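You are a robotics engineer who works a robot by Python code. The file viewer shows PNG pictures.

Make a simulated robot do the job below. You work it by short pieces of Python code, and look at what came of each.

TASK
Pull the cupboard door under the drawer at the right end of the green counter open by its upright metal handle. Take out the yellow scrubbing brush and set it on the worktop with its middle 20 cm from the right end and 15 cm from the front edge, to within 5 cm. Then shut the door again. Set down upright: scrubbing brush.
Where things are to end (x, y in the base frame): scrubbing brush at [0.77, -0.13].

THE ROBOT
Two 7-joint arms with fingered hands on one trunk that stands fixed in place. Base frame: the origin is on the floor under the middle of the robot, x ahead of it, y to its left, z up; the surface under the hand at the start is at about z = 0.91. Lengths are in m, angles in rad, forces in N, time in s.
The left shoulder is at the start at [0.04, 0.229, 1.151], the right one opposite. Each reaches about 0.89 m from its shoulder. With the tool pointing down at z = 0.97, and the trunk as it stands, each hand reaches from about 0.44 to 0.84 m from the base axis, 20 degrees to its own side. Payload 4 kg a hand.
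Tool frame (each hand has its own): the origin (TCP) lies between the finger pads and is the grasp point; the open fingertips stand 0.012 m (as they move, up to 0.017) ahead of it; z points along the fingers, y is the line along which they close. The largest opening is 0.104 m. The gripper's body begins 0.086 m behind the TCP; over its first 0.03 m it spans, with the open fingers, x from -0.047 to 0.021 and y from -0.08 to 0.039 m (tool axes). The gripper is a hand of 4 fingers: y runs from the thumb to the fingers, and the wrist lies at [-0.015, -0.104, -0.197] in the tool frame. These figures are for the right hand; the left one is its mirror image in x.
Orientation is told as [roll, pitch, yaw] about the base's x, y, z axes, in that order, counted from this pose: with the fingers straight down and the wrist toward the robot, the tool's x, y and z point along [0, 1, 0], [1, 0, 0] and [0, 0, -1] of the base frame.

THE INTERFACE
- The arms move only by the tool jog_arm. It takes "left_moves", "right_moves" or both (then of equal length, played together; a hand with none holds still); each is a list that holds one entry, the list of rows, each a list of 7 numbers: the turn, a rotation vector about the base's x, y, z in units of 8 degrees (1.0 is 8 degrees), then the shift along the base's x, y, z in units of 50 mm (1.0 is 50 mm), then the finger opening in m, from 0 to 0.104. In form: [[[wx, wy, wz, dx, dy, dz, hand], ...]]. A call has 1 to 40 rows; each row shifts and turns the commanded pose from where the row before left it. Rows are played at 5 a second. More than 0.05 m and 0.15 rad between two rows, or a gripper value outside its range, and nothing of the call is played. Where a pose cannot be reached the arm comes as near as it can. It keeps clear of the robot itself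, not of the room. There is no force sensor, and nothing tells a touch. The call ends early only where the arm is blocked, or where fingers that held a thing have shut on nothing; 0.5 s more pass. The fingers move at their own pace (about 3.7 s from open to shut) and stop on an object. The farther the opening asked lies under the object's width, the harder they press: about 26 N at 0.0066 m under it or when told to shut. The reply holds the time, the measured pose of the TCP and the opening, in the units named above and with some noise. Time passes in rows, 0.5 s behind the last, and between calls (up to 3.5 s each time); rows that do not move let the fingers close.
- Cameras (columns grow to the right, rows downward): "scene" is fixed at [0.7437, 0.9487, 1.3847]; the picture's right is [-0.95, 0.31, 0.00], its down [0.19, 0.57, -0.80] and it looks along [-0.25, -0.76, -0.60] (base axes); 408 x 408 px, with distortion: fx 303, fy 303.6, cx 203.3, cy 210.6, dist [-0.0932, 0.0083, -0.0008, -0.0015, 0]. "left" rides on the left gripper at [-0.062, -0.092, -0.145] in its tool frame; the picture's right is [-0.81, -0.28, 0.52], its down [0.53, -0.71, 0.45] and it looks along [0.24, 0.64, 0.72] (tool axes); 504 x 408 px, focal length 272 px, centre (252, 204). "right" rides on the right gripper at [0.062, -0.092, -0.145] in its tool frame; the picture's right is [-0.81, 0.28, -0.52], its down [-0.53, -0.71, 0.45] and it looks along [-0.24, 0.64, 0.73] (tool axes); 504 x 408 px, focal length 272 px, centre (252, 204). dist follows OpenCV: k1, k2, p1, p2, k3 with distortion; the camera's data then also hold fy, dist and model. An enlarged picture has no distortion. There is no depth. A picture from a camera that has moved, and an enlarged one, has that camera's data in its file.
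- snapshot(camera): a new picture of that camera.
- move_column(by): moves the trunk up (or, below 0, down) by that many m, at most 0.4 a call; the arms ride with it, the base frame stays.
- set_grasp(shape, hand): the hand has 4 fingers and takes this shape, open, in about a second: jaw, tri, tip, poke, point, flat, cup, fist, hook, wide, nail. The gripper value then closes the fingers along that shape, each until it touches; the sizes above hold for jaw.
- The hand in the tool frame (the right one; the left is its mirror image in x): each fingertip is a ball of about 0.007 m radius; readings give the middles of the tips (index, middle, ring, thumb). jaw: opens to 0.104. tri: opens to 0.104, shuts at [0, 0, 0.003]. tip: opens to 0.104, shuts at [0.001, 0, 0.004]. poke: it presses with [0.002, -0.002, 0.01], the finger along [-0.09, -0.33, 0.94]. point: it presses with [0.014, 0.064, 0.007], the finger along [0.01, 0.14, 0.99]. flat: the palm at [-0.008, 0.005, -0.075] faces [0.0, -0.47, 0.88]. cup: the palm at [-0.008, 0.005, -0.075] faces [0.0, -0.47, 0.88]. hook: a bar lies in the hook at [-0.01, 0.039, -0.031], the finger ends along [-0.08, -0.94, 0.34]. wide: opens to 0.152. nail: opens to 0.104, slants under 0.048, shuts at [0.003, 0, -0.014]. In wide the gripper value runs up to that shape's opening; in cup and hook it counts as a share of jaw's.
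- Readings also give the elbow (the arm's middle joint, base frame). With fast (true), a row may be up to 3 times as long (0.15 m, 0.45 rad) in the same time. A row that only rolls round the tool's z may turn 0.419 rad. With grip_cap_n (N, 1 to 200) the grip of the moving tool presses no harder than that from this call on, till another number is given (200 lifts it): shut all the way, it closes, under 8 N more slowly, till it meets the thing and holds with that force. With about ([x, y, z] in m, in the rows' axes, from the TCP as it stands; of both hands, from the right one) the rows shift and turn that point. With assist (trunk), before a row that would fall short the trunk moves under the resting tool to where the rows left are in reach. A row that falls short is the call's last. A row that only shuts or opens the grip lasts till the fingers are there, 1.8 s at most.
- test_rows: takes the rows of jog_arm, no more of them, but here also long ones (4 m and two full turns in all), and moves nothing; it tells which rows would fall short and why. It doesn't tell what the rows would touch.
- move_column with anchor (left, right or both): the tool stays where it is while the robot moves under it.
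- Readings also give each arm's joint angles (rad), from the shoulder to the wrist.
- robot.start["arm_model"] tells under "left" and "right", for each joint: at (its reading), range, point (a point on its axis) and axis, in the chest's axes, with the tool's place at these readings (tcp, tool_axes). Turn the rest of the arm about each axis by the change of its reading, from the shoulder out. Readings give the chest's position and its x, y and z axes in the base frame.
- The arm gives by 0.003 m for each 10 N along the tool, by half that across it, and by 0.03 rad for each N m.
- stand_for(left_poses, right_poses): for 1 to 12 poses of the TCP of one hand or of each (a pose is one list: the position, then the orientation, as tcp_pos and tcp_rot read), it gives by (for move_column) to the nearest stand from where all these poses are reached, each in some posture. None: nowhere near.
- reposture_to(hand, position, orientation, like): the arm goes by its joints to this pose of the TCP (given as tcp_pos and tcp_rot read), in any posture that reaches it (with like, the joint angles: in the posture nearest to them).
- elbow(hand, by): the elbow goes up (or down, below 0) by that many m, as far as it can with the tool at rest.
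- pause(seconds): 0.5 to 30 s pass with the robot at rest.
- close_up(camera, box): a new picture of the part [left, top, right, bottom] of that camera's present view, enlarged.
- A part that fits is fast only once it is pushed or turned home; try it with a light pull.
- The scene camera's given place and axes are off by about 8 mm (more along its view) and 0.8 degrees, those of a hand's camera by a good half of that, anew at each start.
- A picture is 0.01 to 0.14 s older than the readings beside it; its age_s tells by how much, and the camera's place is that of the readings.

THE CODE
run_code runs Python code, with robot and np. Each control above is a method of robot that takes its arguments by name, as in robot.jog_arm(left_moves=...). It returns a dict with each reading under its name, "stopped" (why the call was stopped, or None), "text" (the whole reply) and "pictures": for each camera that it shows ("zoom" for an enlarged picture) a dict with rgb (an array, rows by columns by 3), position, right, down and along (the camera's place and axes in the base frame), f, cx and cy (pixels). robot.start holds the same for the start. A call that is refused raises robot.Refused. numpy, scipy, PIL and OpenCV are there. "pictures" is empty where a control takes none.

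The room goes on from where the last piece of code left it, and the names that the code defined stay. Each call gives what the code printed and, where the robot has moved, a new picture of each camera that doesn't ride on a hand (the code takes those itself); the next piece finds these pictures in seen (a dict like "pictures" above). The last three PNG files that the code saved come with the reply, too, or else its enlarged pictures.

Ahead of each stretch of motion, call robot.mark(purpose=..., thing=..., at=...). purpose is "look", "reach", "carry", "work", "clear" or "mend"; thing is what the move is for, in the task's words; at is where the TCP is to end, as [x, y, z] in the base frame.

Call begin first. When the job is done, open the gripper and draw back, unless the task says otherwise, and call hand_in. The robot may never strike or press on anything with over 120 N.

Request:
begin()

```text
The code runs in /workdir/runs/start0.
time: 0.0
left_tcp_pos: [0.4872, 0.4134, 1.1538]
left_tcp_rot: [0.005, 0.001, -0.001]
left_gripper_width: 0.1036
left_shape: jaw
left_fingertips: [[-0.0053, 0.0576, 0.0024], [0.0106, 0.058, 0.0044], [0.028, 0.0599, 0.0003], [0.0002, -0.0588, 0.0024]]
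left_joint angles: [1.155, 1.171, -0.358, 1.902, 1.286, -1.84, 0.459]
left_elbow: [0.1831, 0.542, 1.1215]
right_tcp_pos: [0.6089, -0.1493, 1.1708]
right_tcp_rot: [-0.001, -0.001, 0.001]
right_gripper_width: 0.1038
right_shape: jaw
right_fingertips: [[0.0065, 0.0583, 0.0035], [-0.0115, 0.0596, 0.0037], [-0.0278, 0.0587, 0.0001], [-0.0002, -0.0591, 0.0013]]
right_joint angles: [1.847, 0.599, -1.297, 1.606, -1.887, 1.632, -2.19]
right_elbow: [0.3285, -0.3995, 1.2422]
trunk travel left (down, up): [-0.357, 0.15]
chest position: [0.0162, -0.0042, 1.1523]
chest axes: [[0.9999, 0.0002, -0.0143], [-0.0002, 1.0, 0.0045], [0.0143, -0.0045, 0.9999]]
at 0 s; pictures: scene
```

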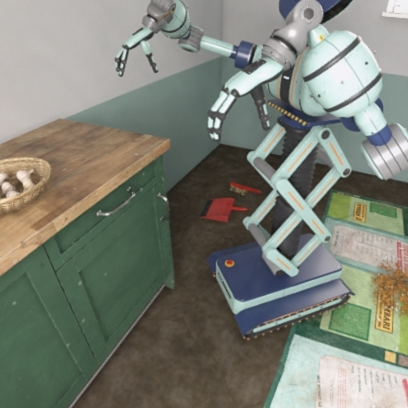

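```python
import numpy as np, json
from PIL import Image
s=robot.start
print(s.keys())
print(s['arm_model'])
def save(p,name,scale=1):
    im=Image.fromarray(np.asarray(p['rgb']).astype(np.uint8))
    if scale!=1: im=im.resize((int(im.width*scale),int(im.height*scale)),Image.LANCZOS)
    im.save(name)
P={}
for c in ['scene','left','right']:
    r=robot.snapshot(camera=c)
    p=r['pictures'][c]; P[c]=p
    print(c,{k:v for k,v in p.items() if k!='rgb'})
    save(p,c+'0.png',2)
```

```text
dict_keys(['stopped', 'text', 'time', 'left_tcp_pos', 'left_tcp_rot', 'left_gripper_width', 'left_shape', 'left_fingertips', 'left_joint angles', 'left_elbow', 'right_tcp_pos', 'right_tcp_rot', 'right_gripper_width', 'right_shape', 'right_fingertips', 'right_joint angles', 'right_elbow', 'trunk travel left (down, up)', 'chest position', 'chest axes', 'pictures', 'arm_model'])
{'left': {'at': [1.15506, 1.17164, -0.35797, 1.90276, 1.28648, -1.83993, 0.45937], 'range': [[-1.15192, 2.96706], [-0.40143, 2.56563], [-2.56563, 2.56563], [0.03491, 2.51327], [-2.86234, 2.86234], [-2.00713, 2.00713], [-3.00197, 3.00197]], 'point': [[0.0236, 0.163, -0.001], [0.0236, 0.234, -0.0013], [0.0605, 0.3292, -0.0174], [0.167, 0.5472, -0.0326], [0.2354, 0.5294, 0.0456], [0.3449, 0.438, 0.2059], [0.3791, 0.4379, 0.1629]], 'axis': [[-0.0001, -1.0, 0.0045], [0.3908, 0.0041, 0.9205], [-0.3578, -0.9207, 0.156], [0.6574, -0.367, -0.6581], [-0.5104, 0.4257, -0.7472], [-0.3476, -0.8969, -0.2735], [-0.6225, 0.0026, 0.7826]], 'slides': [False, False, False, False, False, False, False], 'tcp': [0.4544, 0.4224, 0.0115], 'tool_axes': [[0.0006, 1.0, -0.0028], [0.9997, -0.0005, 0.0261], [0.0261, -0.0028, -0.9997]]}, 'right': {'at': [1.84673, 0.59847, -1.29643, 1.60553, -1.8874, 1.63258, -2.19004], 'range': [[-1.15192, 2.96706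], [-0.40143, 2.56563], [-2.56563, 2.56563], [0.03491, 2.51327], [-2.86234, 2.86234], [-2.00713, 2.00713], [-3.00197, 3.00197]], 'point': [[0.0235, -0.1528, 0.0004], [0.0235, -0.2238, 0.0007], [0.1054, -0.2819, 0.0254], [0.3097, -0.3933, 0.0956], [0.3761, -0.3271, 0.1439], [0.465, -0.152, 0.2303], [0.4993, -0.1525, 0.1874]], 'axis': [[-0.0001, -1.0, 0.0045], [0.2862, -0.0043, -0.9581], [0.7916, -0.5623, 0.239], [-0.4218, -0.2199, 0.8796], [0.4144, 0.8162, 0.4027], [-0.6351, 0.5762, -0.5144], [0.6251, -0.0079, -0.7805]], 'slides': [False, False, False, False, False, False, False], 'tcp': [0.5752, -0.1389, 0.0361], 'tool_axes': [[0.0009, 1.0, -0.0094], [0.9996, -0.0006, 0.0295], [0.0295, -0.0094, -0.9995]]}}
scene {'position': array([0.7437, 0.9487, 1.3847]), 'right': array([-0.9499,  0.3126,  0.    ]), 'down': array([ 0.1882,  0.572 , -0.7984]), 'along': array([-0.2496, -0.7584, -0.6021]), 'f': 303.0, 'cx': 203.3, 'cy': 210.6, 'fy': 303.6, 'dist': array([-0.0932,  0.0083, -0.0008, -0.0015,  0.    ]), 'model': 'radial', 'age_s': 0.083}
left {'position': array([0.3975, 0.3486, 1.3002]), 'right': array([-0.2773, -0.8066, -0.522 ]), 'down': array([-0.7152,  0.536 , -0.4486]), 'along': array([ 0.6417,  0.249 , -0.7255]), 'f': 271.7, 'cx': 252.0, 'cy': 204.0, 'age_s': 0.051}
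right {'position': array([ 0.5176, -0.0871,  1.3153]), 'right': array([ 0.2734, -0.8103,  0.5184]), 'down': array([-0.7137, -0.5322, -0.4555]), 'along': array([ 0.645 , -0.2454, -0.7238]), 'f': 271.7, 'cx': 252.0, 'cy': 204.0, 'age_s': 0.044}
at 0 s; pictures: scene0.png, left0.png, right0.png
```

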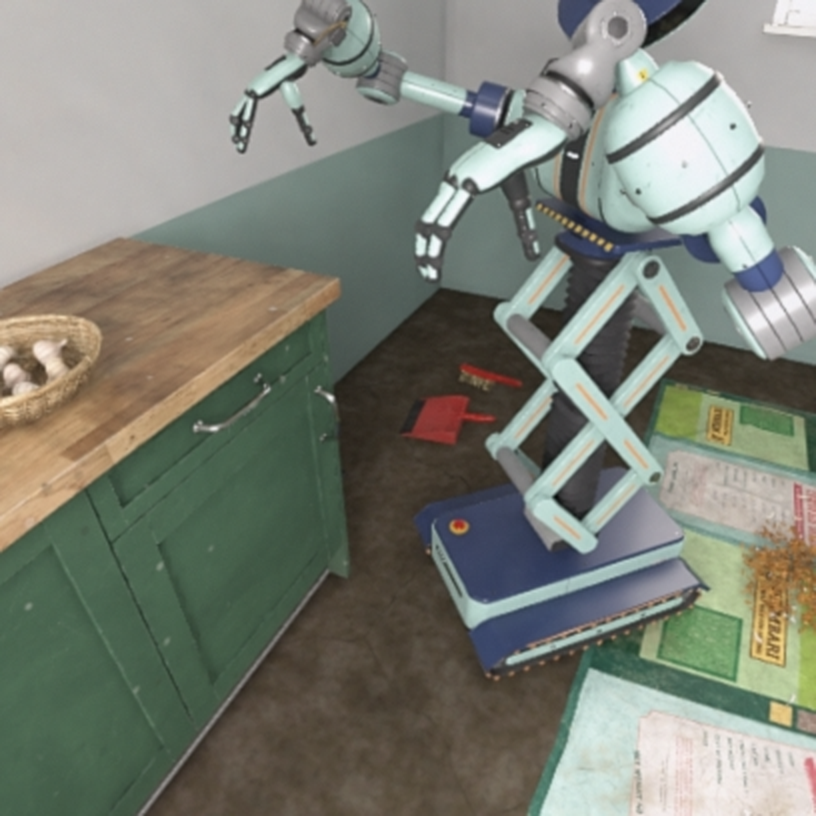

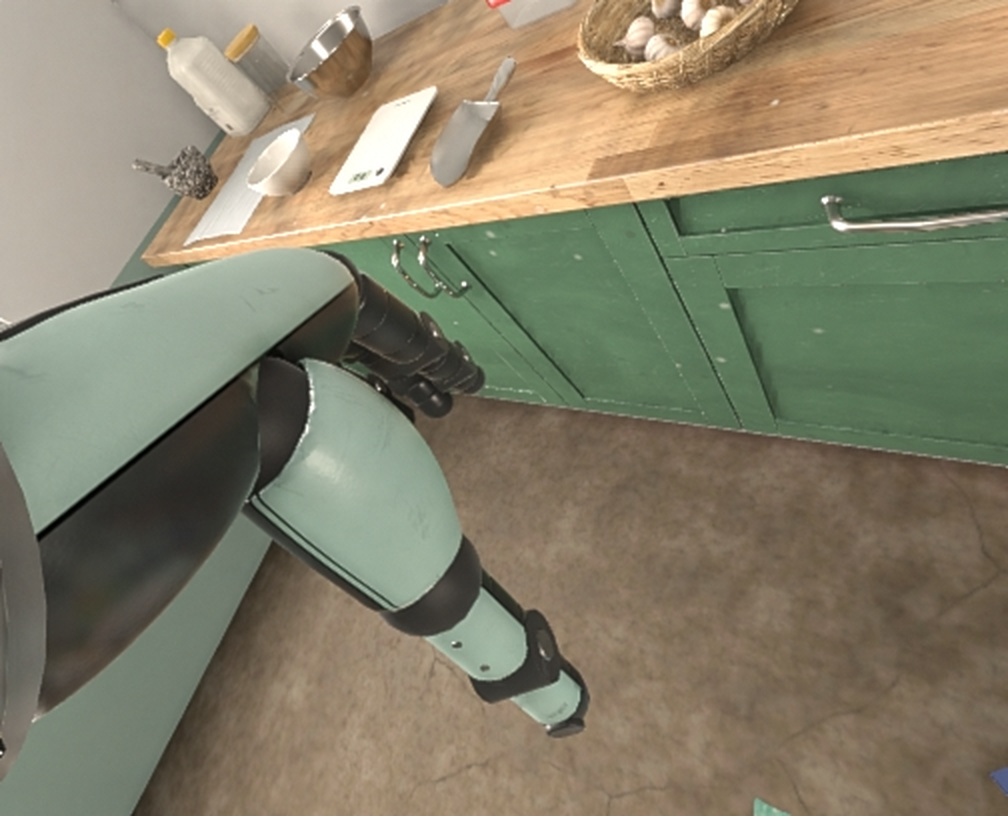

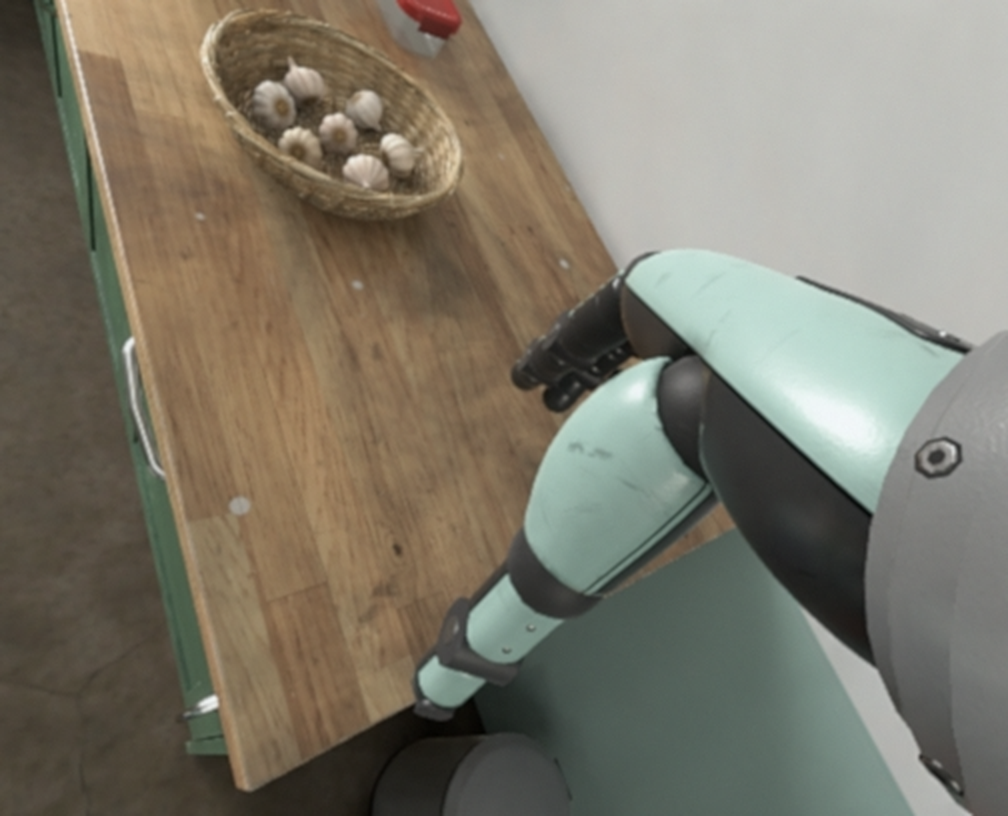

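```python
import cv2
from scipy.spatial.transform import Rotation as Rot
def ray(p,u,v):
    if 'dist' in p and p['dist'] is not None:
        K=np.array([[p['f'],0,p['cx']],[0,p.get('fy',p['f']),p['cy']],[0,0,1]])
        x,y=cv2.undistortPoints(np.array([[[u,v]]],float),K,np.array(p['dist'],float))[0,0]
    else:
        x=(u-p['cx'])/p['f']; y=(v-p['cy'])/p.get('fy',p['f'])
    d=np.array(p['along'])+x*np.array(p['right'])+y*np.array(p['down'])
    return np.array(p['position']),d/np.linalg.norm(d)
def onplane(p,u,v,ax,val):
    o,d=ray(p,u,v); return o+d*(val-o[ax])/d[ax]
def tri(*obs):
    A=np.zeros((3,3));b=np.zeros(3);rs=[ray(*o) for o in obs]
    for o,d in rs:
        M=np.eye(3)-np.outer(d,d);A+=M;b+=M@o
    X=np.linalg.solve(A,b)
    return X,[float(np.linalg.norm(np.cross(X-o,d))) for o,d in rs]
def proj(p,X):
    X=np.asarray(X,float)-p['position']
    x=X@p['right']/(X@p['along']);y=X@p['down']/(X@p['along'])
    if 'dist' in p and p['dist'] is not None:
        k1,k2,p1,p2,k3=p['dist'];r2=x*x+y*y;k=1+k1*r2+k2*r2*r2+k3*r2**3
        x,y=x*k+2*p1*x*y+p2*(r2+2*x*x),y*k+p1*(r2+2*y*y)+2*p2*x*y
    return np.array([p['cx']+p['f']*x,p['cy']+p.get('fy',p['f'])*y]).T
np.set_printoptions(precision=4,suppress=True,linewidth=150)
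Z={}
def zoom(cam,box,name):
    r=robot.close_up(camera=cam,box=box);p=r['pictures']['zoom'];Z[name]=p;save(p,name+'.png')
    print(name,p['rgb'].shape,{k:v for k,v in p.items() if k!='rgb'});return p
zoom('scene',[125,160,193,228],'a')
zoom('scene',[20,120,200,300],'b')
zoom('right',[60,318,150,408],'c')
print('corner',tri((P['scene'],340/2,279/2),(P['right'],248/2,790/2)))
print('corner z.91',onplane(P['scene'],170,139.5,2,.91),onplane(P['right'],124,395,2,.91))
```

```text
a (408, 408, 3) {'position': array([0.7437, 0.9487, 1.3847]), 'right': array([-0.9499,  0.3126,  0.    ]), 'down': array([ 0.1882,  0.572 , -0.7984]), 'along': array([-0.2496, -0.7584, -0.6021]), 'f': 1801.8, 'cx': 469.0, 'cy': 303.2, 'age_s': 0.083}
b (408, 408, 3) {'position': array([0.7437, 0.9487, 1.3847]), 'right': array([-0.9499,  0.3126,  0.    ]), 'down': array([ 0.1882,  0.572 , -0.7984]), 'along': array([-0.2496, -0.7584, -0.6021]), 'f': 658.1, 'cx': 415.1, 'cy': 204.9, 'age_s': 0.083}
c (408, 504, 3) {'position': array([ 0.5176, -0.0871,  1.3153]), 'right': array([ 0.2734, -0.8103,  0.5184]), 'down': array([-0.7137, -0.5322, -0.4555]), 'along': array([ 0.645 , -0.2454, -0.7238]), 'f': 1231.6, 'cx': 918.4, 'cy': -516.8, 'age_s': 0.044}
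corner (array([ 0.5196, -0.1654,  0.8878]), [0.0028764488902383862, 0.002876448890238535])
corner z.91 [ 0.527  -0.1146  0.91  ] [ 0.5222 -0.1619  0.91  ]
at 0 s; pictures: a.png, b.png, c.png
```

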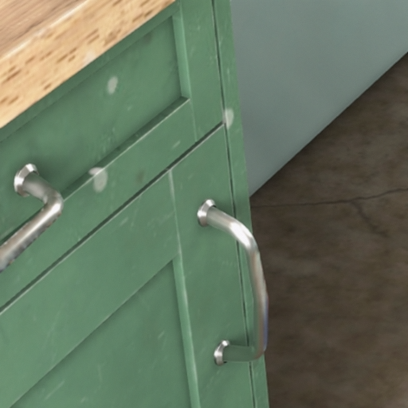

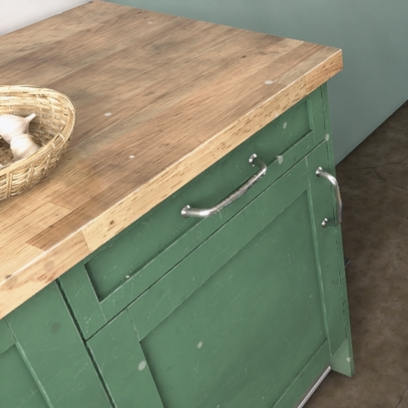

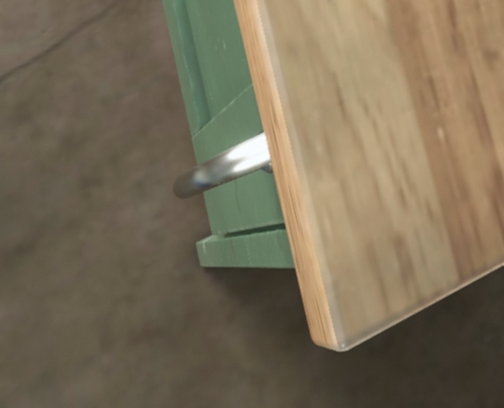

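```python
S,L,R=P['scene'],P['left'],P['right']
print('corner',tri((Z['b'],341,49),(Z['c'],340,349)))
print('spot1',tri((Z['b'],268.5,82),(R,239/2,506/2)))
print('spot2',tri((Z['b'],131.5,157),(R,200/2,216/2),(L,775/2,102/2)))
print('spot2 SR',tri((Z['b'],131.5,157),(R,200/2,216/2)))
print('spot2 LR',tri((L,775/2,102/2),(R,200/2,216/2)))
print('spot3',tri((Z['b'],107.5,114),(R,357/2,285/2)))
print('drawer handle left base',tri((Z['b'],186,211),(L,830/2,202/2)))
print('drawer bottom left',tri((Z['b'],86,341),(L,668/2,259/2)))
print('panel top left',tri((Z['b'],139,341),(L,727/2,289/2)))
for z in [.89,.9,.91]:
    print(z,'R edge',[onplane(R,u/2,v/2,2,z) for u,v in [(248,790),(131,300),(70,20),(735,528)]])
    print(z,'L edge',[onplane(L,u/2,v/2,2,z) for u,v in [(145,258),(625,176),(1000,115)]])
zoom('left',[300,70,504,240],'d')
zoom('scene',[0,220,190,408],'e')
zoom('right',[0,0,250,200],'f')
```

```text
corner (array([ 0.5209, -0.1657,  0.8896]), [0.0017024327662014875, 0.001702432766201635])
spot1 (array([ 0.6669, -0.0652,  0.8946]), [0.002734557173279511, 0.0027345571732796834])
spot2 (array([0.879 , 0.1063, 0.9014]), [0.007318272788226637, 0.001116840491913377, 0.007300408910249022])
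spot2 SR (array([0.8779, 0.1068, 0.8972]), [0.003510095945831203, 0.0035100959458312687])
spot2 LR (array([0.8791, 0.1048, 0.9062]), [0.0034820972872328573, 0.0034820972872328646])
spot3 (array([ 0.915 , -0.0346,  0.8963]), [0.00436700202193545, 0.00436700202193511])
drawer handle left base (array([0.8291, 0.0961, 0.7887]), [0.006830664190903258, 0.006830664190903233])
drawer bottom left (array([0.9805, 0.2407, 0.7073]), [0.004187337198451535, 0.004187337198451507])
panel top left (array([0.9296, 0.1949, 0.6397]), [0.004526268571545826, 0.004526268571545533])
0.89 R edge [array([ 0.5224, -0.1656,  0.89  ]), array([0.7752, 0.092 , 0.89  ]), array([1.0076, 0.3221, 0.89  ]), array([ 0.9426, -0.5852,  0.89  ])]
0.89 L edge [array([2.0305, 1.3612, 0.89  ]), array([0.956, 0.248, 0.89 ]), array([0.7283, 0.0169, 0.89  ])]
0.9 R edge [array([ 0.5223, -0.1638,  0.9   ]), array([0.7692, 0.0878, 0.9   ]), array([0.9961, 0.3124, 0.9   ]), array([ 0.9326, -0.5735,  0.9   ])]
0.9 L edge [array([1.9907, 1.3365, 0.9   ]), array([0.9424, 0.2505, 0.9   ]), array([0.7202, 0.025 , 0.9   ])]
0.91 R edge [array([ 0.5222, -0.1619,  0.91  ]), array([0.7631, 0.0836, 0.91  ]), array([0.9846, 0.3028, 0.91  ]), array([ 0.9226, -0.5618,  0.91  ])]
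0.91 L edge [array([1.9509, 1.3118, 0.91  ]), array([0.9288, 0.2529, 0.91  ]), array([0.7122, 0.0331, 0.91  ])]
d (408, 504, 3) {'position': array([0.3975, 0.3486, 1.3002]), 'right': array([-0.2773, -0.8066, -0.522 ]), 'down': array([-0.7152,  0.536 , -0.4486]), 'along': array([ 0.6417,  0.249 , -0.7255]), 'f': 652.0, 'cx': -100.8, 'cy': 321.6, 'age_s': 0.051}
e (408, 408, 3) {'position': array([0.7437, 0.9487, 1.3847]), 'right': array([-0.9499,  0.3126,  0.    ]), 'down': array([ 0.1882,  0.572 , -0.7984]), 'along': array([-0.2496, -0.7584, -0.6021]), 'f': 591.7, 'cx': 433.9, 'cy': -16.2, 'age_s': 0.083}
f (408, 504, 3) {'position': array([ 0.5176, -0.0871,  1.3153]), 'right': array([ 0.2734, -0.8103,  0.5184]), 'down': array([-0.7137, -0.5322, -0.4555]), 'along': array([ 0.645 , -0.2454, -0.7238]), 'f': 547.7, 'cx': 508.0, 'cy': 411.3, 'age_s': 0.044}
at 0 s; pictures: d.png, e.png, f.png
```

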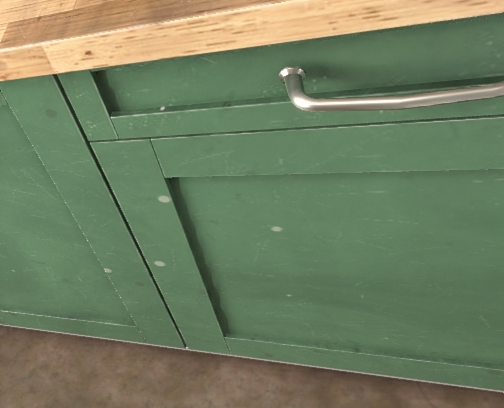

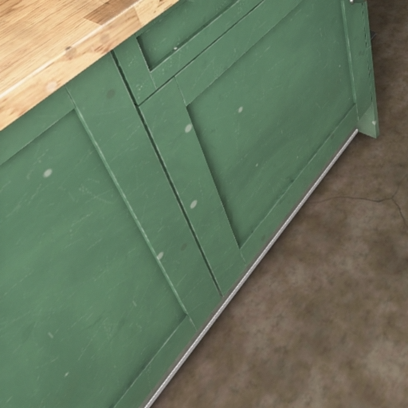

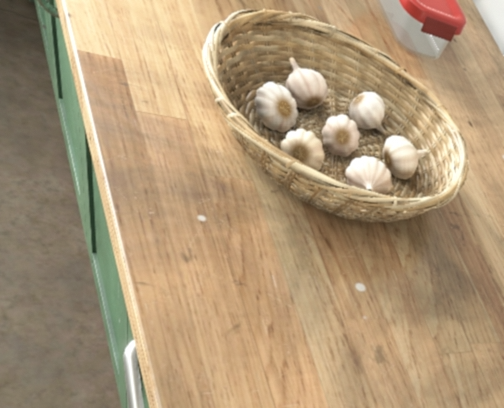

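```python
zoom('left',[280,20,420,133],'g')
zoom('right',[40,150,190,271],'h')
zoom('scene',[85,170,153,238],'i')
for n in 'ghi': save(Z[n],n+'.png',2)
```

```text
g (408, 504, 3) {'position': array([0.3975, 0.3486, 1.3002]), 'right': array([-0.2773, -0.8066, -0.522 ]), 'down': array([-0.7152,  0.536 , -0.4486]), 'along': array([ 0.6417,  0.249 , -0.7255]), 'f': 978.0, 'cx': -100.8, 'cy': 663.0, 'age_s': 0.051}
h (408, 504, 3) {'position': array([ 0.5176, -0.0871,  1.3153]), 'right': array([ 0.2734, -0.8103,  0.5184]), 'down': array([-0.7137, -0.5322, -0.4555]), 'along': array([ 0.645 , -0.2454, -0.7238]), 'f': 912.8, 'cx': 712.3, 'cy': 182.2, 'age_s': 0.044}
i (408, 408, 3) {'position': array([0.7437, 0.9487, 1.3847]), 'right': array([-0.9499,  0.3126,  0.    ]), 'down': array([ 0.1882,  0.572 , -0.7984]), 'along': array([-0.2496, -0.7584, -0.6021]), 'f': 1775.8, 'cx': 703.0, 'cy': 242.9, 'age_s': 0.083}
at 0 s; pictures: g.png, h.png, i.png
```

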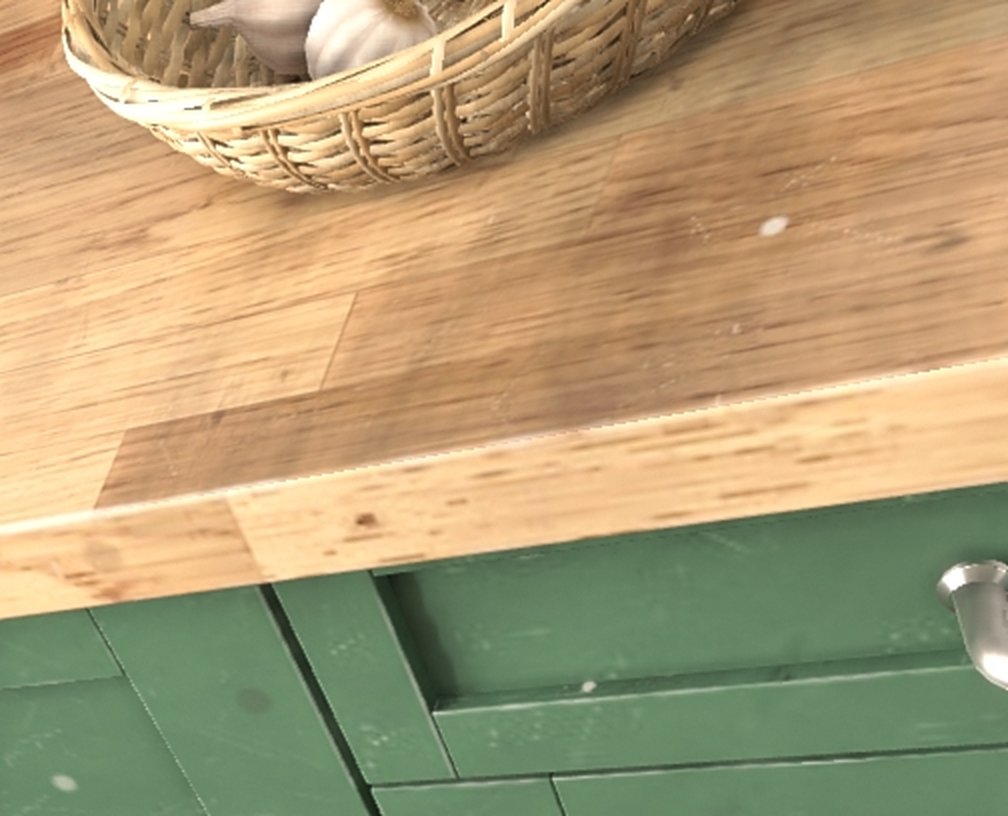

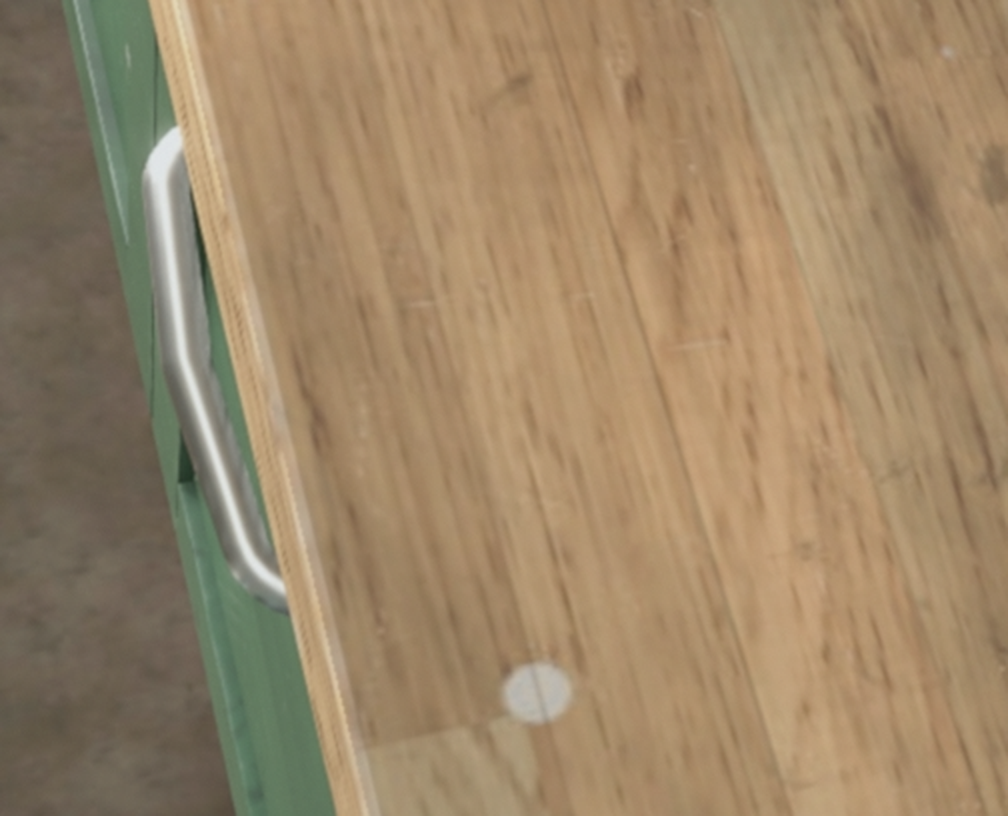

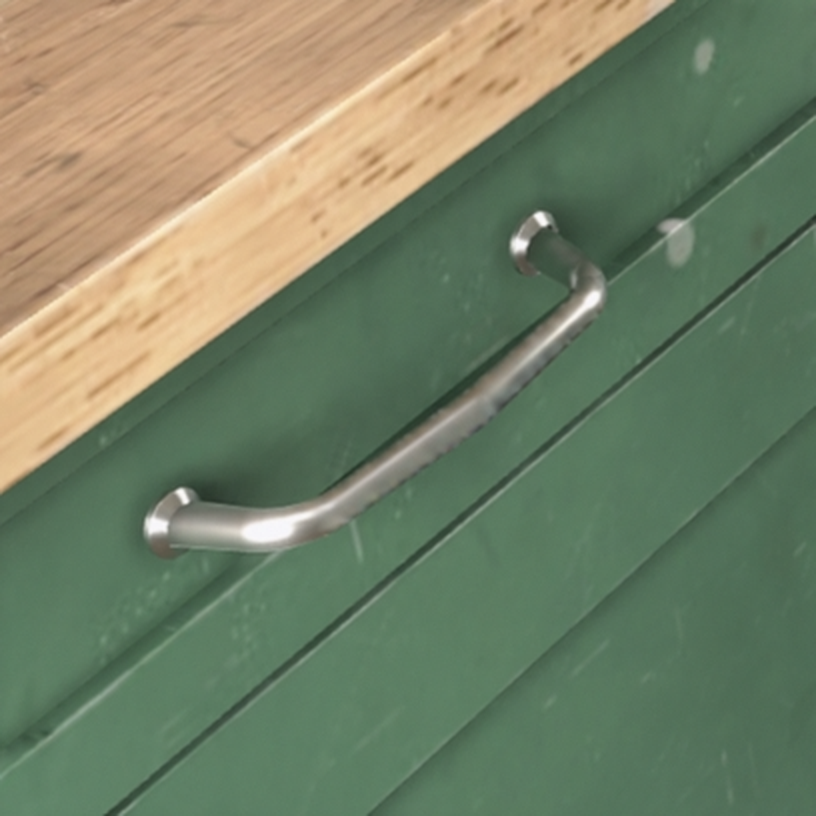

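```python
zoom('left',[170,140,270,221],'lf')
zoom('left',[220,300,320,381],'lt')
zoom('right',[235,140,335,221],'rf')
zoom('right',[180,295,280,376],'rt')
im=np.vstack([np.hstack([Z['lf']['rgb'],Z['lt']['rgb']]),np.hstack([Z['rf']['rgb'],Z['rt']['rgb']])]).astype(np.uint8).copy()
R0=np.array([[0,1,0],[1,0,0],[0,0,-1.]]).T
def rotm(rpy): return Rot.from_euler('xyz',rpy).as_matrix()@R0
def rpy_of(M): return Rot.from_matrix(M@R0.T).as_euler('xyz')
for n,h,off in [('lf','left',(0,0)),('lt','left',(504,0)),('rf','right',(0,408)),('rt','right',(504,408))]:
    M=rotm(s[h+'_tcp_rot']);t=np.array(s[h+'_tcp_pos'])
    for f in s[h+'_fingertips']:
        X=t+M@np.array(f);uv=proj(Z[n],X);rr=0.007*Z[n]['f']/((X-Z[n]['position'])@Z[n]['along'])
        if 0<uv[0]<504 and 0<uv[1]<408:
            cv2.circle(im,(int(uv[0]+off[0]),int(uv[1]+off[1])),int(rr),(255,0,0),1);print(n,uv,rr)
Image.fromarray(im).save('tips.png')
```

```text
lf (408, 504, 3) {'position': array([0.3975, 0.3486, 1.3002]), 'right': array([-0.2773, -0.8066, -0.522 ]), 'down': array([-0.7152,  0.536 , -0.4486]), 'along': array([ 0.6417,  0.249 , -0.7255]), 'f': 1368.4, 'cx': 413.2, 'cy': 322.4, 'age_s': 0.051}
lt (408, 504, 3) {'position': array([0.3975, 0.3486, 1.3002]), 'right': array([-0.2773, -0.8066, -0.522 ]), 'down': array([-0.7152,  0.536 , -0.4486]), 'along': array([ 0.6417,  0.249 , -0.7255]), 'f': 1368.4, 'cx': 161.3, 'cy': -483.6, 'age_s': 0.051}
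rf (408, 504, 3) {'position': array([ 0.5176, -0.0871,  1.3153]), 'right': array([ 0.2734, -0.8103,  0.5184]), 'down': array([-0.7137, -0.5322, -0.4555]), 'along': array([ 0.645 , -0.2454, -0.7238]), 'f': 1368.4, 'cx': 85.8, 'cy': 322.4, 'age_s': 0.044}
rt (408, 504, 3) {'position': array([ 0.5176, -0.0871,  1.3153]), 'right': array([ 0.2734, -0.8103,  0.5184]), 'down': array([-0.7137, -0.5322, -0.4555]), 'along': array([ 0.645 , -0.2454, -0.7238]), 'f': 1368.4, 'cx': 362.8, 'cy': -458.4, 'age_s': 0.044}
lf [343.4214 280.3009] 44.073494043279766
lf [271.8705 337.1707] 42.96241556450757
lf [171.8971 373.7978] 42.481543358058225
lt [318.9996 272.2256] 66.546809068215
rf [144.338  260.9026] 44.095143566499274
rf [234.2027 315.9951] 43.02599308403753
rf [324.5325 362.9296] 42.86997661260675
rt [206.346  282.4277] 67.61324886521203
at 0 s; pictures: rf.png, rt.png, tips.png
```

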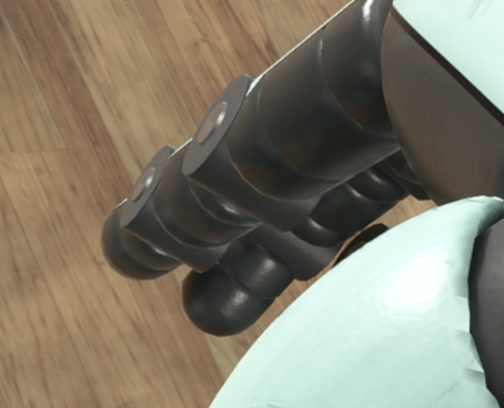

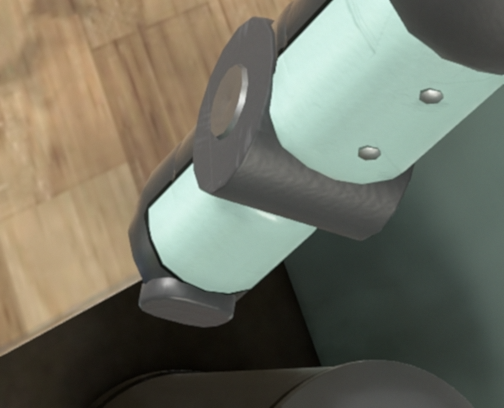

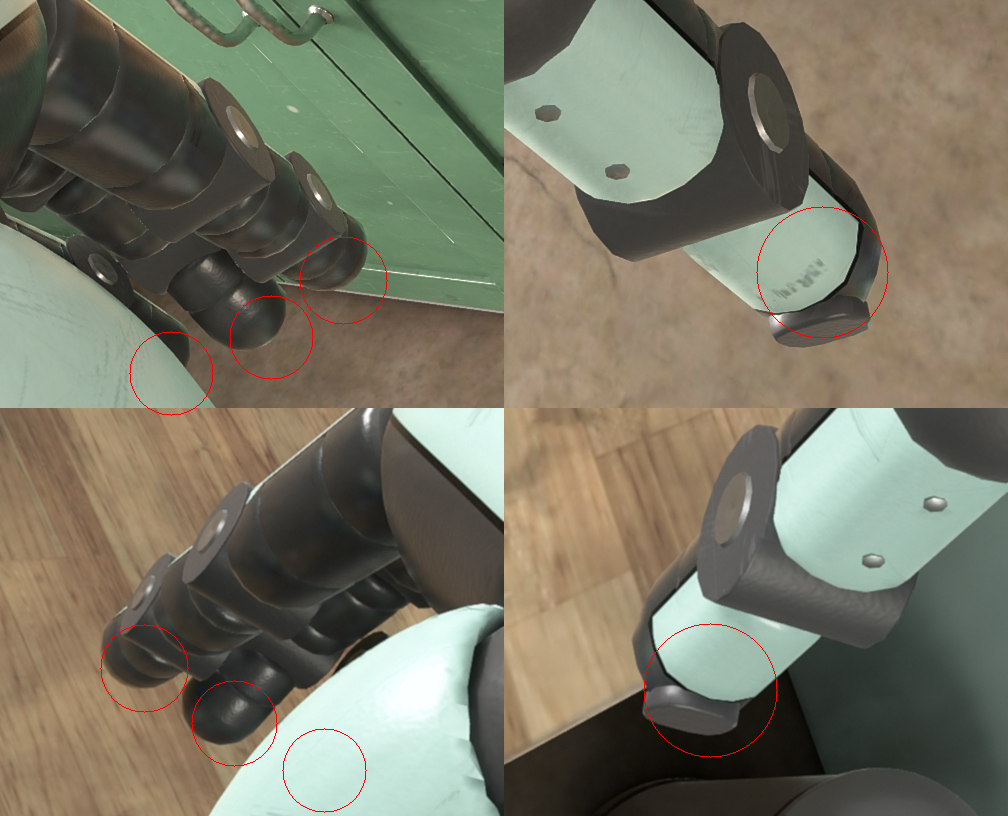

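```python
from scipy.optimize import least_squares
# observations: name -> list of (cam, pic, u, v); constraint type
OBS={
'corner':([('S',Z['b'],341,49),('R',Z['c'],340,349)],'top'),
'spot1':([('S',Z['b'],268.5,82),('R',Z['h'],537/2,692/2)],'top'),
'spot2':([('S',Z['b'],131.5,157),('R',Z['f'],202,218),('L',Z['g'],774/2,226/2)],'top'),
'spot3':([('S',Z['b'],107.5,114),('R',Z['f'],360,287)],'top'),
'plank':([('S',Z['b'],25,242),('R',Z['f'],121,57),('L',Z['g'],124/2,430/2)],'top'),
'dbl':([('S',Z['e'],138,106),('L',Z['g'],369/2,786/2)],'door'),
'ds1':([('S',Z['e'],188.5,127.5),('L',Z['d'],164,199)],'door'),
'ds2':([('S',Z['e'],193.5,204),('L',Z['d'],159,264)],'door'),
'ds4':([('S',Z['e'],160,256),('L',Z['d'],107.5,270)],'door'),
'dbot':([('S',Z['e'],222,298),('L',Z['d'],186,347)],'door'),
'ds3':([('S',Z['e'],240,109),('L',Z['d'],276.5,229)],None),
'dhb':([('S',Z['i'],171/2,522/2),('L',Z['d'],292,75)],None),
'dbr':([('S',Z['e'],358,128),('R',Z['c'],213,235)],'door'),
'foot':([('S',Z['e'],378.5,137),('R',Z['c'],200,266)],'floor'),
}
def corr(p,c):
    B=np.array([p['right'],p['down'],p['along']]).T
    q=dict(p);q['position']=p['position']+B@c[:3];B2=B@Rot.from_rotvec(c[3:]).as_matrix()
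    q['right'],q['down'],q['along']=B2.T;return q
def BA(OBS):
    names=list(OBS)
    X0=np.array([tri(*[o[1:] for o in OBS[n][0]])[0] for n in names])
    def res(x):
        C={'S':x[0:6],'L':x[6:12],'R':x[12:18]};zt,th,nd=x[18:21];X=x[21:].reshape(-1,3)
        r=list(C['S']/np.array([.005,.005,.008,.009,.009,.009]))+list(C['L']/np.array([.003,.003,.004,.006,.006,.006]))+list(C['R']/np.array([.003,.003,.004,.006,.006,.006]))
        nn=np.array([np.sin(th),-np.cos(th),0])
        for n,Xi in zip(names,X):
            for c,p,u,v in OBS[n][0]:
                r+=list((proj(corr(p,C[c]),Xi)-[u,v])/(1.0+p['f']/1500))
            k=OBS[n][1]
            if k=='top': r.append((Xi[2]-zt)/.0007)
            if k=='floor': r.append(Xi[2]/.002)
            if k=='door': r.append((Xi@nn-nd)/.001)
        return np.array(r)
    o=least_squares(res,np.r_[np.zeros(18),.9,np.pi/4,.52,X0.ravel()],x_scale=0.01)
    x=o.x;sd=np.sqrt(np.diag(np.linalg.inv(o.jac.T@o.jac)))
    print('cost',o.cost,len(o.fun),'top,th,nd',x[18],np.degrees(x[19]),x[20],sd[18:21])
    return {'S':x[0:6],'L':x[6:12],'R':x[12:18]},x[18:21],dict(zip(names,x[21:].reshape(-1,3)))
C,(zt,th,nd),XS=BA(OBS)
print(C)
av=np.array([np.cos(th),np.sin(th),0]);nv=np.array([np.sin(th),-np.cos(th),0]);up=np.array([0,0,1.])
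def anz(X): X=np.asarray(X);return np.array([X@av,X@nv,X@up]).T
def W(a,n,z): return a*av+n*nv+z*up
for n in XS: print(n,XS[n],anz(XS[n]))
def onpl(p,u,v,nrm,val):
    o,d=ray(p,u,v);return o+d*(val-o@nrm)/(d@nrm)
A=corr(Z['a'],C['S'])
h1=onpl(A,205,212,nv,nd);h2=onpl(A,221,352,nv,nd);print('mounts',anz(h1),anz(h2))
print('door top right',anz(onpl(A,223,124,nv,nd)))
ah=(h1@av+h2@av)/2
for uv in [(250,245),(262,297),(260,350),(255,297),(268,297)]: print(uv,anz(onpl(A,*uv,av,ah)))
Sc=corr(S,C['S'])
for uv,z in [((418,520),.15),((470,632),.15),((485,675),.03),((470,600),.25),((437,520),.25),((708,590),.12)]: print('base',onplane(Sc,uv[0]/2,uv[1]/2,2,z))
```

```text
cost 29.364909232466903 90 top,th,nd 0.913600557158252 47.6238211392181 0.5525789987462505 [0.0029 0.0082 0.0075]
{'S': array([-0.0032, -0.0031,  0.0012,  0.0141, -0.0002, -0.0012]), 'L': array([ 0.0003, -0.0003, -0.0012,  0.0004,  0.0029,  0.0008]), 'R': array([-0.0017, -0.0003, -0.0008,  0.0109, -0.001 ,  0.0009])}
corner [ 0.5252 -0.1581  0.9137] [0.2372 0.4946 0.9137]
spot1 [ 0.6663 -0.0627  0.9137] [0.4028 0.5345 0.9137]
spot2 [0.8736 0.1063 0.9135] [0.6674 0.5737 0.9135]
spot3 [ 0.9104 -0.0312  0.9136] [0.5906 0.6936 0.9136]
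plank [0.9849 0.2624 0.9136] [0.8577 0.5508 0.9136]
dbl [0.9714 0.2443 0.7282] [0.8352 0.553  0.7282]
ds1 [0.9302 0.2001 0.6134] [0.7748 0.5523 0.6134]
ds2 [0.9581 0.2307 0.4546] [0.8162 0.5523 0.4546]
ds4 [1.0167 0.2942 0.427 ] [0.9026 0.5528 0.427 ]
dbot [0.9715 0.2451 0.1579] [0.8359 0.5525 0.1579]
ds3 [0.8545 0.1141 0.5417] [0.6602 0.5544 0.5417]
dhb [0.8247 0.0929 0.7992] [0.6245 0.5466 0.7992]
dbr [ 0.581  -0.1832  0.052 ] [0.2563 0.5526 0.052 ]
foot [ 0.5594 -0.1901 -0.0004] [ 0.2366  0.5414 -0.0004]
mounts [0.2582 0.5526 0.6492] [0.2559 0.5526 0.5158]
door top right [0.2231 0.5526 0.7059]
(250, 245) [0.257  0.5165 0.6289]
(262, 297) [0.257  0.5098 0.583 ]
(260, 350) [0.257  0.5156 0.5304]
(255, 297) [0.257  0.516  0.5812]
(268, 297) [0.257  0.5045 0.5846]
base [ 0.3351 -0.1998  0.15  ]
base [0.3383 0.1878 0.15  ]
base [0.3114 0.24   0.03  ]
base [0.3383 0.1702 0.25  ]
base [ 0.3213 -0.0918  0.25  ]
base [-0.3142  0.2612  0.12  ]
at 0 s; pictures: none, as the robot has not moved
```

```python
for n in ['dbr','foot','dbot','dbl','ds4']: print(n,tri(*[o[1:] for o in OBS[n][0]]))
O2={k:v for k,v in OBS.items() if k not in('dbr','foot')}
# general: constraints = dict axis->variable name
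def conv(O):
    out={}
    for k,(ob,c) in O.items(): out[k]=(ob,{'top':{2:'zt'},'door':{1:'nd'},None:{}}[c])
    return out
O2=conv(O2)
O2['corner'][1].update({1:'ne',0:'ae'})
O2['dbl']=(O2['dbl'][0],{1:'nd',2:'zdt',0:'ah'})
O2['dbot']=(O2['dbot'][0],{1:'nd',2:'zdb',0:'ah'})
O2['dtr']=([('S',Z['a'],223,124)],{1:'nd',2:'zdt',0:'ar'})
O2['dbr']=([('S',Z['e'],358,128)],{1:'nd',2:'zdb',0:'ar'})
O2['dt2']=([('L',Z['d'],500,116)],{1:'nd',2:'zdt'})
O2['db2']=([('L',Z['d'],500,390)],{1:'nd',2:'zdb'})
O2['e1']=([('L',Z['g'],1000/2,362/2)],{1:'ne',2:'zt'})
O2['e2']=([('L',Z['g'],5/2,528/2)],{1:'ne',2:'zt'})
O2['e3']=([('L',L,145/2,258/2)],{1:'ne',2:'zt'})
O2['e4']=([('R',Z['f'],59,5)],{1:'ne',2:'zt'})
O2['e5']=([('R',Z['h'],178/2,5/2)],{1:'ne',2:'zt'})
O2['e6']=([('R',R,735/2,528/2)],{0:'ae',2:'zt'})
O2['e7']=([('S',Z['e'],2,95)],{1:'ne',2:'zt'})
O2['e8']=([('S',Z['b'],97,1)],{0:'ae',2:'zt'})
O2['h1']=([('S',Z['a'],205,212)],{1:'nd',0:'ahd'})
O2['h2']=([('S',Z['a'],221,352)],{1:'nd',0:'ahd'})
O2['hb']=([('S',Z['a'],262,297),('R',Z['c'],186,185)],{0:'ahd'})
V0=dict(zt=.905,nd=.52,ne=.485,ae=.25,zdt=.715,zdb=.11,ah=.86,ar=.28,ahd=.32)
def BA(O,V0):
    names=list(O);vn=list(V0);X0=[]
    a0=np.array([.7071,.7071,0]);n0=np.array([.7071,-.7071,0])
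    for n in names:
        ob,c=O[n]
        if len(ob)>1: X0.append(tri(*[o[1:] for o in ob])[0])
        elif 2 in c: X0.append(onplane(*ob[0][1:],2,V0[c[2]]))
        else: X0.append(onpl(*ob[0][1:],n0,V0[c[1]]))
    k=19+len(vn)
    def res(x,lab=None):
        C={'S':x[0:6],'L':x[6:12],'R':x[12:18]};th=x[18];V=dict(zip(vn,x[19:k]));X=x[k:].reshape(-1,3)
        r=list(C['S']/np.array([.005,.005,.008,.009,.009,.009]))+list(C['L']/np.array([.003,.003,.004,.006,.006,.006]))+list(C['R']/np.array([.003,.003,.004,.006,.006,.006]))
        B=np.array([[np.cos(th),np.sin(th),0],[np.sin(th),-np.cos(th),0],[0,0,1]])
        for n,Xi in zip(names,X):
            i0=len(r)
            for c,p,u,v in O[n][0]: r+=list((proj(corr(p,C[c]),Xi)-[u,v])/(1.0+p['f']/1500))
            for ax,v in O[n][1].items(): r.append((B[ax]@Xi-V[v])/.001)
            if lab: print(n,Xi,B@Xi,np.round(np.abs(r[i0:]).max(),1))
        return np.array(r)
    o=least_squares(res,np.r_[np.zeros(18),np.pi/4,list(V0.values()),np.ravel(X0)],x_scale=0.01,loss='soft_l1')
    x=o.x;sd=np.sqrt(np.diag(np.linalg.inv(o.jac.T@o.jac)));res(x,1)
    print('cost',o.cost,len(o.fun),'th',np.degrees(x[18]),np.degrees(sd[18]));print({n:(round(v,4),round(e,4)) for n,v,e in zip(vn,x[19:k],sd[19:k])})
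    return {'S':x[0:6],'L':x[6:12],'R':x[12:18]},x[18],dict(zip(vn,x[19:k])),dict(zip(names,x[k:].reshape(-1,3)))
C,th,V,XS=BA(O2,V0);print(C)
av=np.array([np.cos(th),np.sin(th),0]);nv=np.array([np.sin(th),-np.cos(th),0])
print('goal',W(V['ae']+.2,V['ne']+.15,V['zt']))
```

```text
dbr (array([ 0.5861, -0.198 , -0.0056]), [0.015093057906804142, 0.015093057906803998])
foot (array([ 0.5468, -0.203 , -0.0702]), [0.004554570971456841, 0.004554570971457114])
dbot (array([0.9826, 0.2503, 0.1297]), [0.007131370163244796, 0.0071313701632449294])
dbl (array([0.9787, 0.2476, 0.7156]), [0.005384020369010983, 0.005384020369011083])
ds4 (array([1.0276, 0.2982, 0.4064]), [0.0055594395669697014, 0.005559439566969818])
corner [ 0.5221 -0.1616  0.9083] [0.2495 0.4863 0.9083] 0.5
spot1 [ 0.6658 -0.0649  0.9084] [0.4192 0.5214 0.9084] 0.5
spot2 [0.8749 0.1047 0.9082] [0.6866 0.5522 0.9082] 0.4
spot3 [ 0.9118 -0.0343  0.9081] [0.6131 0.6758 0.9081] 0.2
plank [0.9867 0.261  0.9082] [0.8766 0.5229 0.9082] 0.4
dbl [0.9735 0.2433 0.7225] [0.8546 0.5258 0.7225] 0.7
ds1 [0.9307 0.1999 0.6081] [0.7937 0.5256 0.6081] 0.2
ds2 [0.9599 0.2299 0.4473] [0.8355 0.5255 0.4473] 0.5
ds4 [1.0209 0.2919 0.4166] [0.9225 0.5257 0.4166] 0.1
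dbot [0.9738 0.2435 0.1442] [0.855  0.5259 0.1442] 0.7
ds3 [0.856  0.1123 0.534 ] [0.6788 0.5334 0.534 ] 0.4
dhb [0.8258 0.0913 0.7935] [0.6427 0.5265 0.7935] 0.1
dtr [ 0.5672 -0.1713  0.7228] [0.2742 0.5253 0.7228] 0.9
dbr [ 0.568  -0.1712  0.1439] [0.2748 0.5258 0.1439] 15.4
dt2 [ 0.7239 -0.0117  0.7227] [0.4978 0.5257 0.7227] 0.1
db2 [ 0.6787 -0.0577  0.144 ] [0.4334 0.5255 0.144 ] 0.2
e1 [0.7834 0.1053 0.9083] [0.6231 0.4863 0.9083] 0.1
e2 [0.9831 0.3095 0.9084] [0.9087 0.4864 0.9084] 0.2
e3 [1.9456 1.2938 0.9081] [2.2854 0.4862 0.9081] 0.7
e4 [0.9983 0.3264 0.9081] [0.9314 0.4855 0.9081] 0.9
e5 [0.765  0.0859 0.9083] [0.5963 0.4868 0.9083] 0.6
e6 [ 0.9287 -0.5601  0.9083] [0.249  1.0555 0.9083] 1.4
e7 [1.0508 0.3789 0.9082] [1.0056 0.4862 0.9082] 0.0
e8 [ 0.9584 -0.5886  0.908 ] [0.2494 1.0967 0.908 ] 1.3
h1 [ 0.588  -0.1506  0.6651] [0.3035 0.5257 0.6651] 0.1
h2 [ 0.5878 -0.1506  0.5366] [0.3034 0.5255 0.5366] 0.3
hb [ 0.5585 -0.1217  0.6022] [0.3036 0.4844 0.6022] 0.9
cost 29.77041013922707 149 th 45.6325020478051 0.26003002815541904
{'zt': (np.float64(0.9082), np.float64(0.0048)), 'nd': (np.float64(0.5256), np.float64(0.0056)), 'ne': (np.float64(0.4863), np.float64(0.0046)), 'ae': (np.float64(0.2493), np.float64(0.0044)), 'zdt': (np.float64(0.7227), np.float64(0.0069)), 'zdb': (np.float64(0.144), np.float64(0.0148)), 'ah': (np.float64(0.8548), np.float64(0.0053)), 'ar': (np.float64(0.2745), np.float64(0.0062)), 'ahd': (np.float64(0.3035), np.float64(0.0048))}
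{'S': array([ 0.0006,  0.0005,  0.0016,  0.0138, -0.0039, -0.0006]), 'L': array([0.001 , 0.001 , 0.0014, 0.0008, 0.0046, 0.0038]), 'R': array([ 0.0011, -0.0015, -0.0016,  0.0002, -0.0036,  0.0004])}
goal [ 0.769  -0.1237  0.9082]
at 0 s; pictures: none, as the robot has not moved
```

```python
AM=s['arm_model'];CH0=np.array(s['chest position']);CA0=np.array(s['chest axes']).T
def fk(h,q,dz=0,ch=None,ca=None):
    m=AM[h];Rm=np.eye(3);t=np.zeros(3);pts=[]
    for i in range(7):
        p=np.array(m['point'][i]);pts.append(Rm@p+t)
        Ri=Rot.from_rotvec(np.array(m['axis'][i])*(q[i]-m['at'][i])).as_matrix()
        t=t+Rm@(p-Ri@p);Rm=Rm@Ri
    ch=CH0+[0,0,dz] if ch is None else ch;ca=CA0 if ca is None else ca
    return ch+ca@(Rm@np.array(m['tcp'])+t),ca@Rm@np.array(m['tool_axes']).T,np.array([ch+ca@p for p in pts])
for h in ['left','right']:
    p,M,pts=fk(h,s[h+'_joint angles']);print(p,rpy_of(M),pts[3],pts[5])
def ik(h,p,M,q0,dz=0,w=.01,mar=.08):
    rg=np.array(AM[h]['range']);lo,hi=rg[:,0]+mar,rg[:,1]-mar;q0=np.clip(q0,lo+1e-4,hi-1e-4)
    def r(q):
        pp,MM,_=fk(h,q,dz)
        return np.r_[pp-p,.3*Rot.from_matrix(MM@M.T).as_rotvec(),w*(q-q0),.003*((q-rg.mean(1))/(rg[:,1]-rg[:,0])*2)**3]
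    o=least_squares(r,q0,bounds=(lo,hi),xtol=1e-5,ftol=1e-5);return o.x,np.linalg.norm(o.fun[:6])
def Rz(a): return Rot.from_rotvec([0,0,a]).as_matrix()
HINGE=W(.8548,.5256+.005,0);BAR=W(.3036,.4844,.601)
def Mgrasp(psi,phi):
    y=Rz(np.radians(psi))@av;z=Rz(np.radians(psi))@nv*np.cos(np.radians(phi))-up*np.sin(np.radians(phi))
    return np.array([np.cross(y,z),y,z]).T
def door(p,M,ang):
    Q=Rz(-np.radians(ang));return HINGE+Q@(p-HINGE),Q@M
def interp(p0,M0,p1,M1,n):
    rv=Rot.from_matrix(M1@M0.T).as_rotvec()
    return [(p0+(p1-p0)*t,Rot.from_rotvec(rv*t).as_matrix()@M0) for t in np.arange(1,n+1)/n]
for dz in [-.25,-.35]:
  for psi,phi in [(0,0),(15,0),(15,15)]:
    M=Mgrasp(psi,phi);q=np.array(s['left_joint angles']);p0,M0,_=fk('left',q,dz)
    for p,MM in interp(p0,M0,BAR-.1*M[:,2],M,8)+[(BAR,M)]: q,e=ik('left',p,MM,q,dz)
    print(dz,psi,phi)
    for ang in range(0,81,10):
        q,e=ik('left',*door(BAR,M,ang),q,dz);pts=fk('left',q,dz)[2]
        if ang in(0,30,60,70,80): print('  ',ang,q.round(2),round(e,4),pts[3].round(2),pts[5].round(2))
for psi,phi in [(0,0),(15,0),(15,15)]:
    M=Mgrasp(psi,phi)
    for amax in [60,70,80]:
        ps=[list(p)+list(rpy_of(MM)) for p,MM in [door(BAR,M,a) for a in np.linspace(0,amax,5)]]
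        print(psi,phi,amax,robot.stand_for(left_poses=ps)['text'])
```

```text
[0.4708 0.4183 1.1591] [ 0.0015 -0.0116 -0.0004] [0.1828 0.5431 1.1197] [0.3642 0.433  1.3551]
[ 0.5918 -0.1432  1.1795] [-0.0048 -0.0153 -0.0003] [ 0.3272 -0.398   1.2417] [ 0.4844 -0.1573  1.3752]
-0.25 0 0
   0 [ 0.04 -0.3  -0.55  1.5  -1.54 -0.44  2.86] 0.0001 [0.08 0.11 0.58] [ 0.34 -0.06  0.59]
   30 [-0.25  0.67 -0.31  2.02 -0.72  0.15  2.81] 0.0004 [-0.    0.44  0.63] [0.28 0.3  0.59]
   60 [ 0.35  0.9  -0.31  0.83 -0.57  1.6   2.82] 0.0017 [0.14 0.49 0.7 ] [0.4  0.64 0.59]
   70 [ 0.83  0.85 -0.77  0.24 -0.53  1.93  2.68] 0.0664 [0.23 0.48 0.75] [0.43 0.69 0.62]
   80 [ 0.98  0.91 -1.18  0.23 -0.3   1.93  2.66] 0.1654 [0.24 0.48 0.78] [0.44 0.71 0.67]
-0.25 15 0
   0 [ 0.13 -0.31 -0.72  1.41 -1.56 -0.88  2.92] 0.012 [0.1  0.11 0.59] [ 0.33 -0.11  0.6 ]
   30 [-0.36  0.52 -0.3   2.12 -1.   -0.11  2.92] 0.0006 [-0.04  0.39  0.61] [0.24 0.25 0.59]
   60 [ 0.    0.88  0.02  1.16 -0.57  1.26  2.88] 0.0009 [0.07 0.5  0.68] [0.35 0.62 0.59]
   70 [ 0.73  0.82 -0.26  0.23 -0.84  1.82  2.73] 0.0302 [0.22 0.48 0.74] [0.4 0.7 0.6]
   80 [ 0.85  0.86 -0.27  0.18 -0.98  1.85  2.76] 0.1287 [0.23 0.49 0.77] [0.41 0.72 0.65]
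-0.25 15 15
   0 [ 0.46 -0.1  -1.11  1.48 -0.94 -1.36  2.73] 0.0 [0.2  0.17 0.6 ] [ 0.34 -0.12  0.64]
   30 [ 0.09  1.01 -0.9   2.27 -0.75 -0.68  2.92] 0.0007 [0.08 0.51 0.7 ] [0.24 0.25 0.64]
   60 [-0.08  1.08 -0.08  1.32 -0.54  1.05  2.79] 0.001 [0.06 0.53 0.73] [0.35 0.61 0.64]
   70 [ 0.76  0.89 -0.41  0.33 -0.87  1.72  2.62] 0.0112 [0.22 0.49 0.76] [0.41 0.71 0.64]
   80 [ 0.95  0.89 -0.48  0.19 -1.02  1.78  2.57] 0.109 [0.24 0.49 0.79] [0.42 0.73 0.69]
-0.35 0 0
   0 [ 0.2  -0.18 -0.75  1.74 -1.03 -0.76  2.47] 0.0 [0.13 0.15 0.48] [ 0.34 -0.06  0.59]
   30 [-0.14  0.94 -0.37  2.29 -0.28 -0.13  2.61] 0.0005 [0.04 0.5  0.59] [0.28 0.3  0.59]
   60 [ 0.29  1.15 -0.38  1.16 -0.32  1.41  2.92] 0.0014 [0.11 0.54 0.66] [0.4  0.64 0.59]
   70 [ 0.98  0.96 -1.    0.37 -0.31  1.93  2.83] 0.0371 [0.23 0.5  0.69] [0.45 0.71 0.6 ]
   80 [ 1.15  0.99 -1.43  0.33 -0.08  1.93  2.79] 0.141 [0.24 0.5  0.72] [0.45 0.72 0.63]
-0.35 15 0
   0 [ 0.45 -0.13 -1.05  1.6  -1.12 -1.3   2.77] 0.0 [0.2  0.16 0.5 ] [ 0.34 -0.12  0.59]
   30 [-0.13  0.91 -0.53  2.4  -0.72 -0.54  2.92] 0.0009 [0.04 0.49 0.58] [0.24 0.25 0.59]
   60 [-0.16  1.15  0.03  1.43 -0.29  1.07  2.92] 0.001 [0.05 0.54 0.66] [0.35 0.62 0.59]
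   70 [ 0.73  0.98 -0.48  0.5  -0.54  1.74  2.92] 0.0044 [0.2  0.51 0.67] [0.42 0.72 0.59]
   80 [ 1.02  0.92 -0.59  0.19 -0.71  1.9   2.88] 0.1012 [0.24 0.49 0.71] [0.43 0.74 0.62]
-0.35 15 15
   0 [ 0.68 -0.08 -1.19  1.68 -0.72 -1.61  2.6 ] 0.0 [0.26 0.18 0.54] [ 0.34 -0.12  0.64]
   30 [ 0.38  1.16 -1.01  2.43 -0.48 -0.77  2.87] 0.021 [0.12 0.53 0.66] [0.26 0.26 0.62]
   60 [-0.32  1.32  0.11  1.53 -0.33  0.94  2.86] 0.0016 [0.04 0.56 0.71] [0.35 0.61 0.64]
   70 [ 0.64  1.05 -0.32  0.73 -0.77  1.62  2.9 ] 0.0033 [0.17 0.52 0.67] [0.42 0.72 0.64]
   80 [ 1.12  0.93 -0.54  0.19 -1.02  1.87  2.7 ] 0.087 [0.25 0.5  0.73] [0.44 0.74 0.67]
0 0 60 by: None
0 0 70 by: None
0 0 80 by: None
15 0 60 by: None
15 0 70 by: None
15 0 80 by: None
15 15 60 by: None
15 15 70 by: None
15 15 80 by: None
at 0 s; pictures: scene
```

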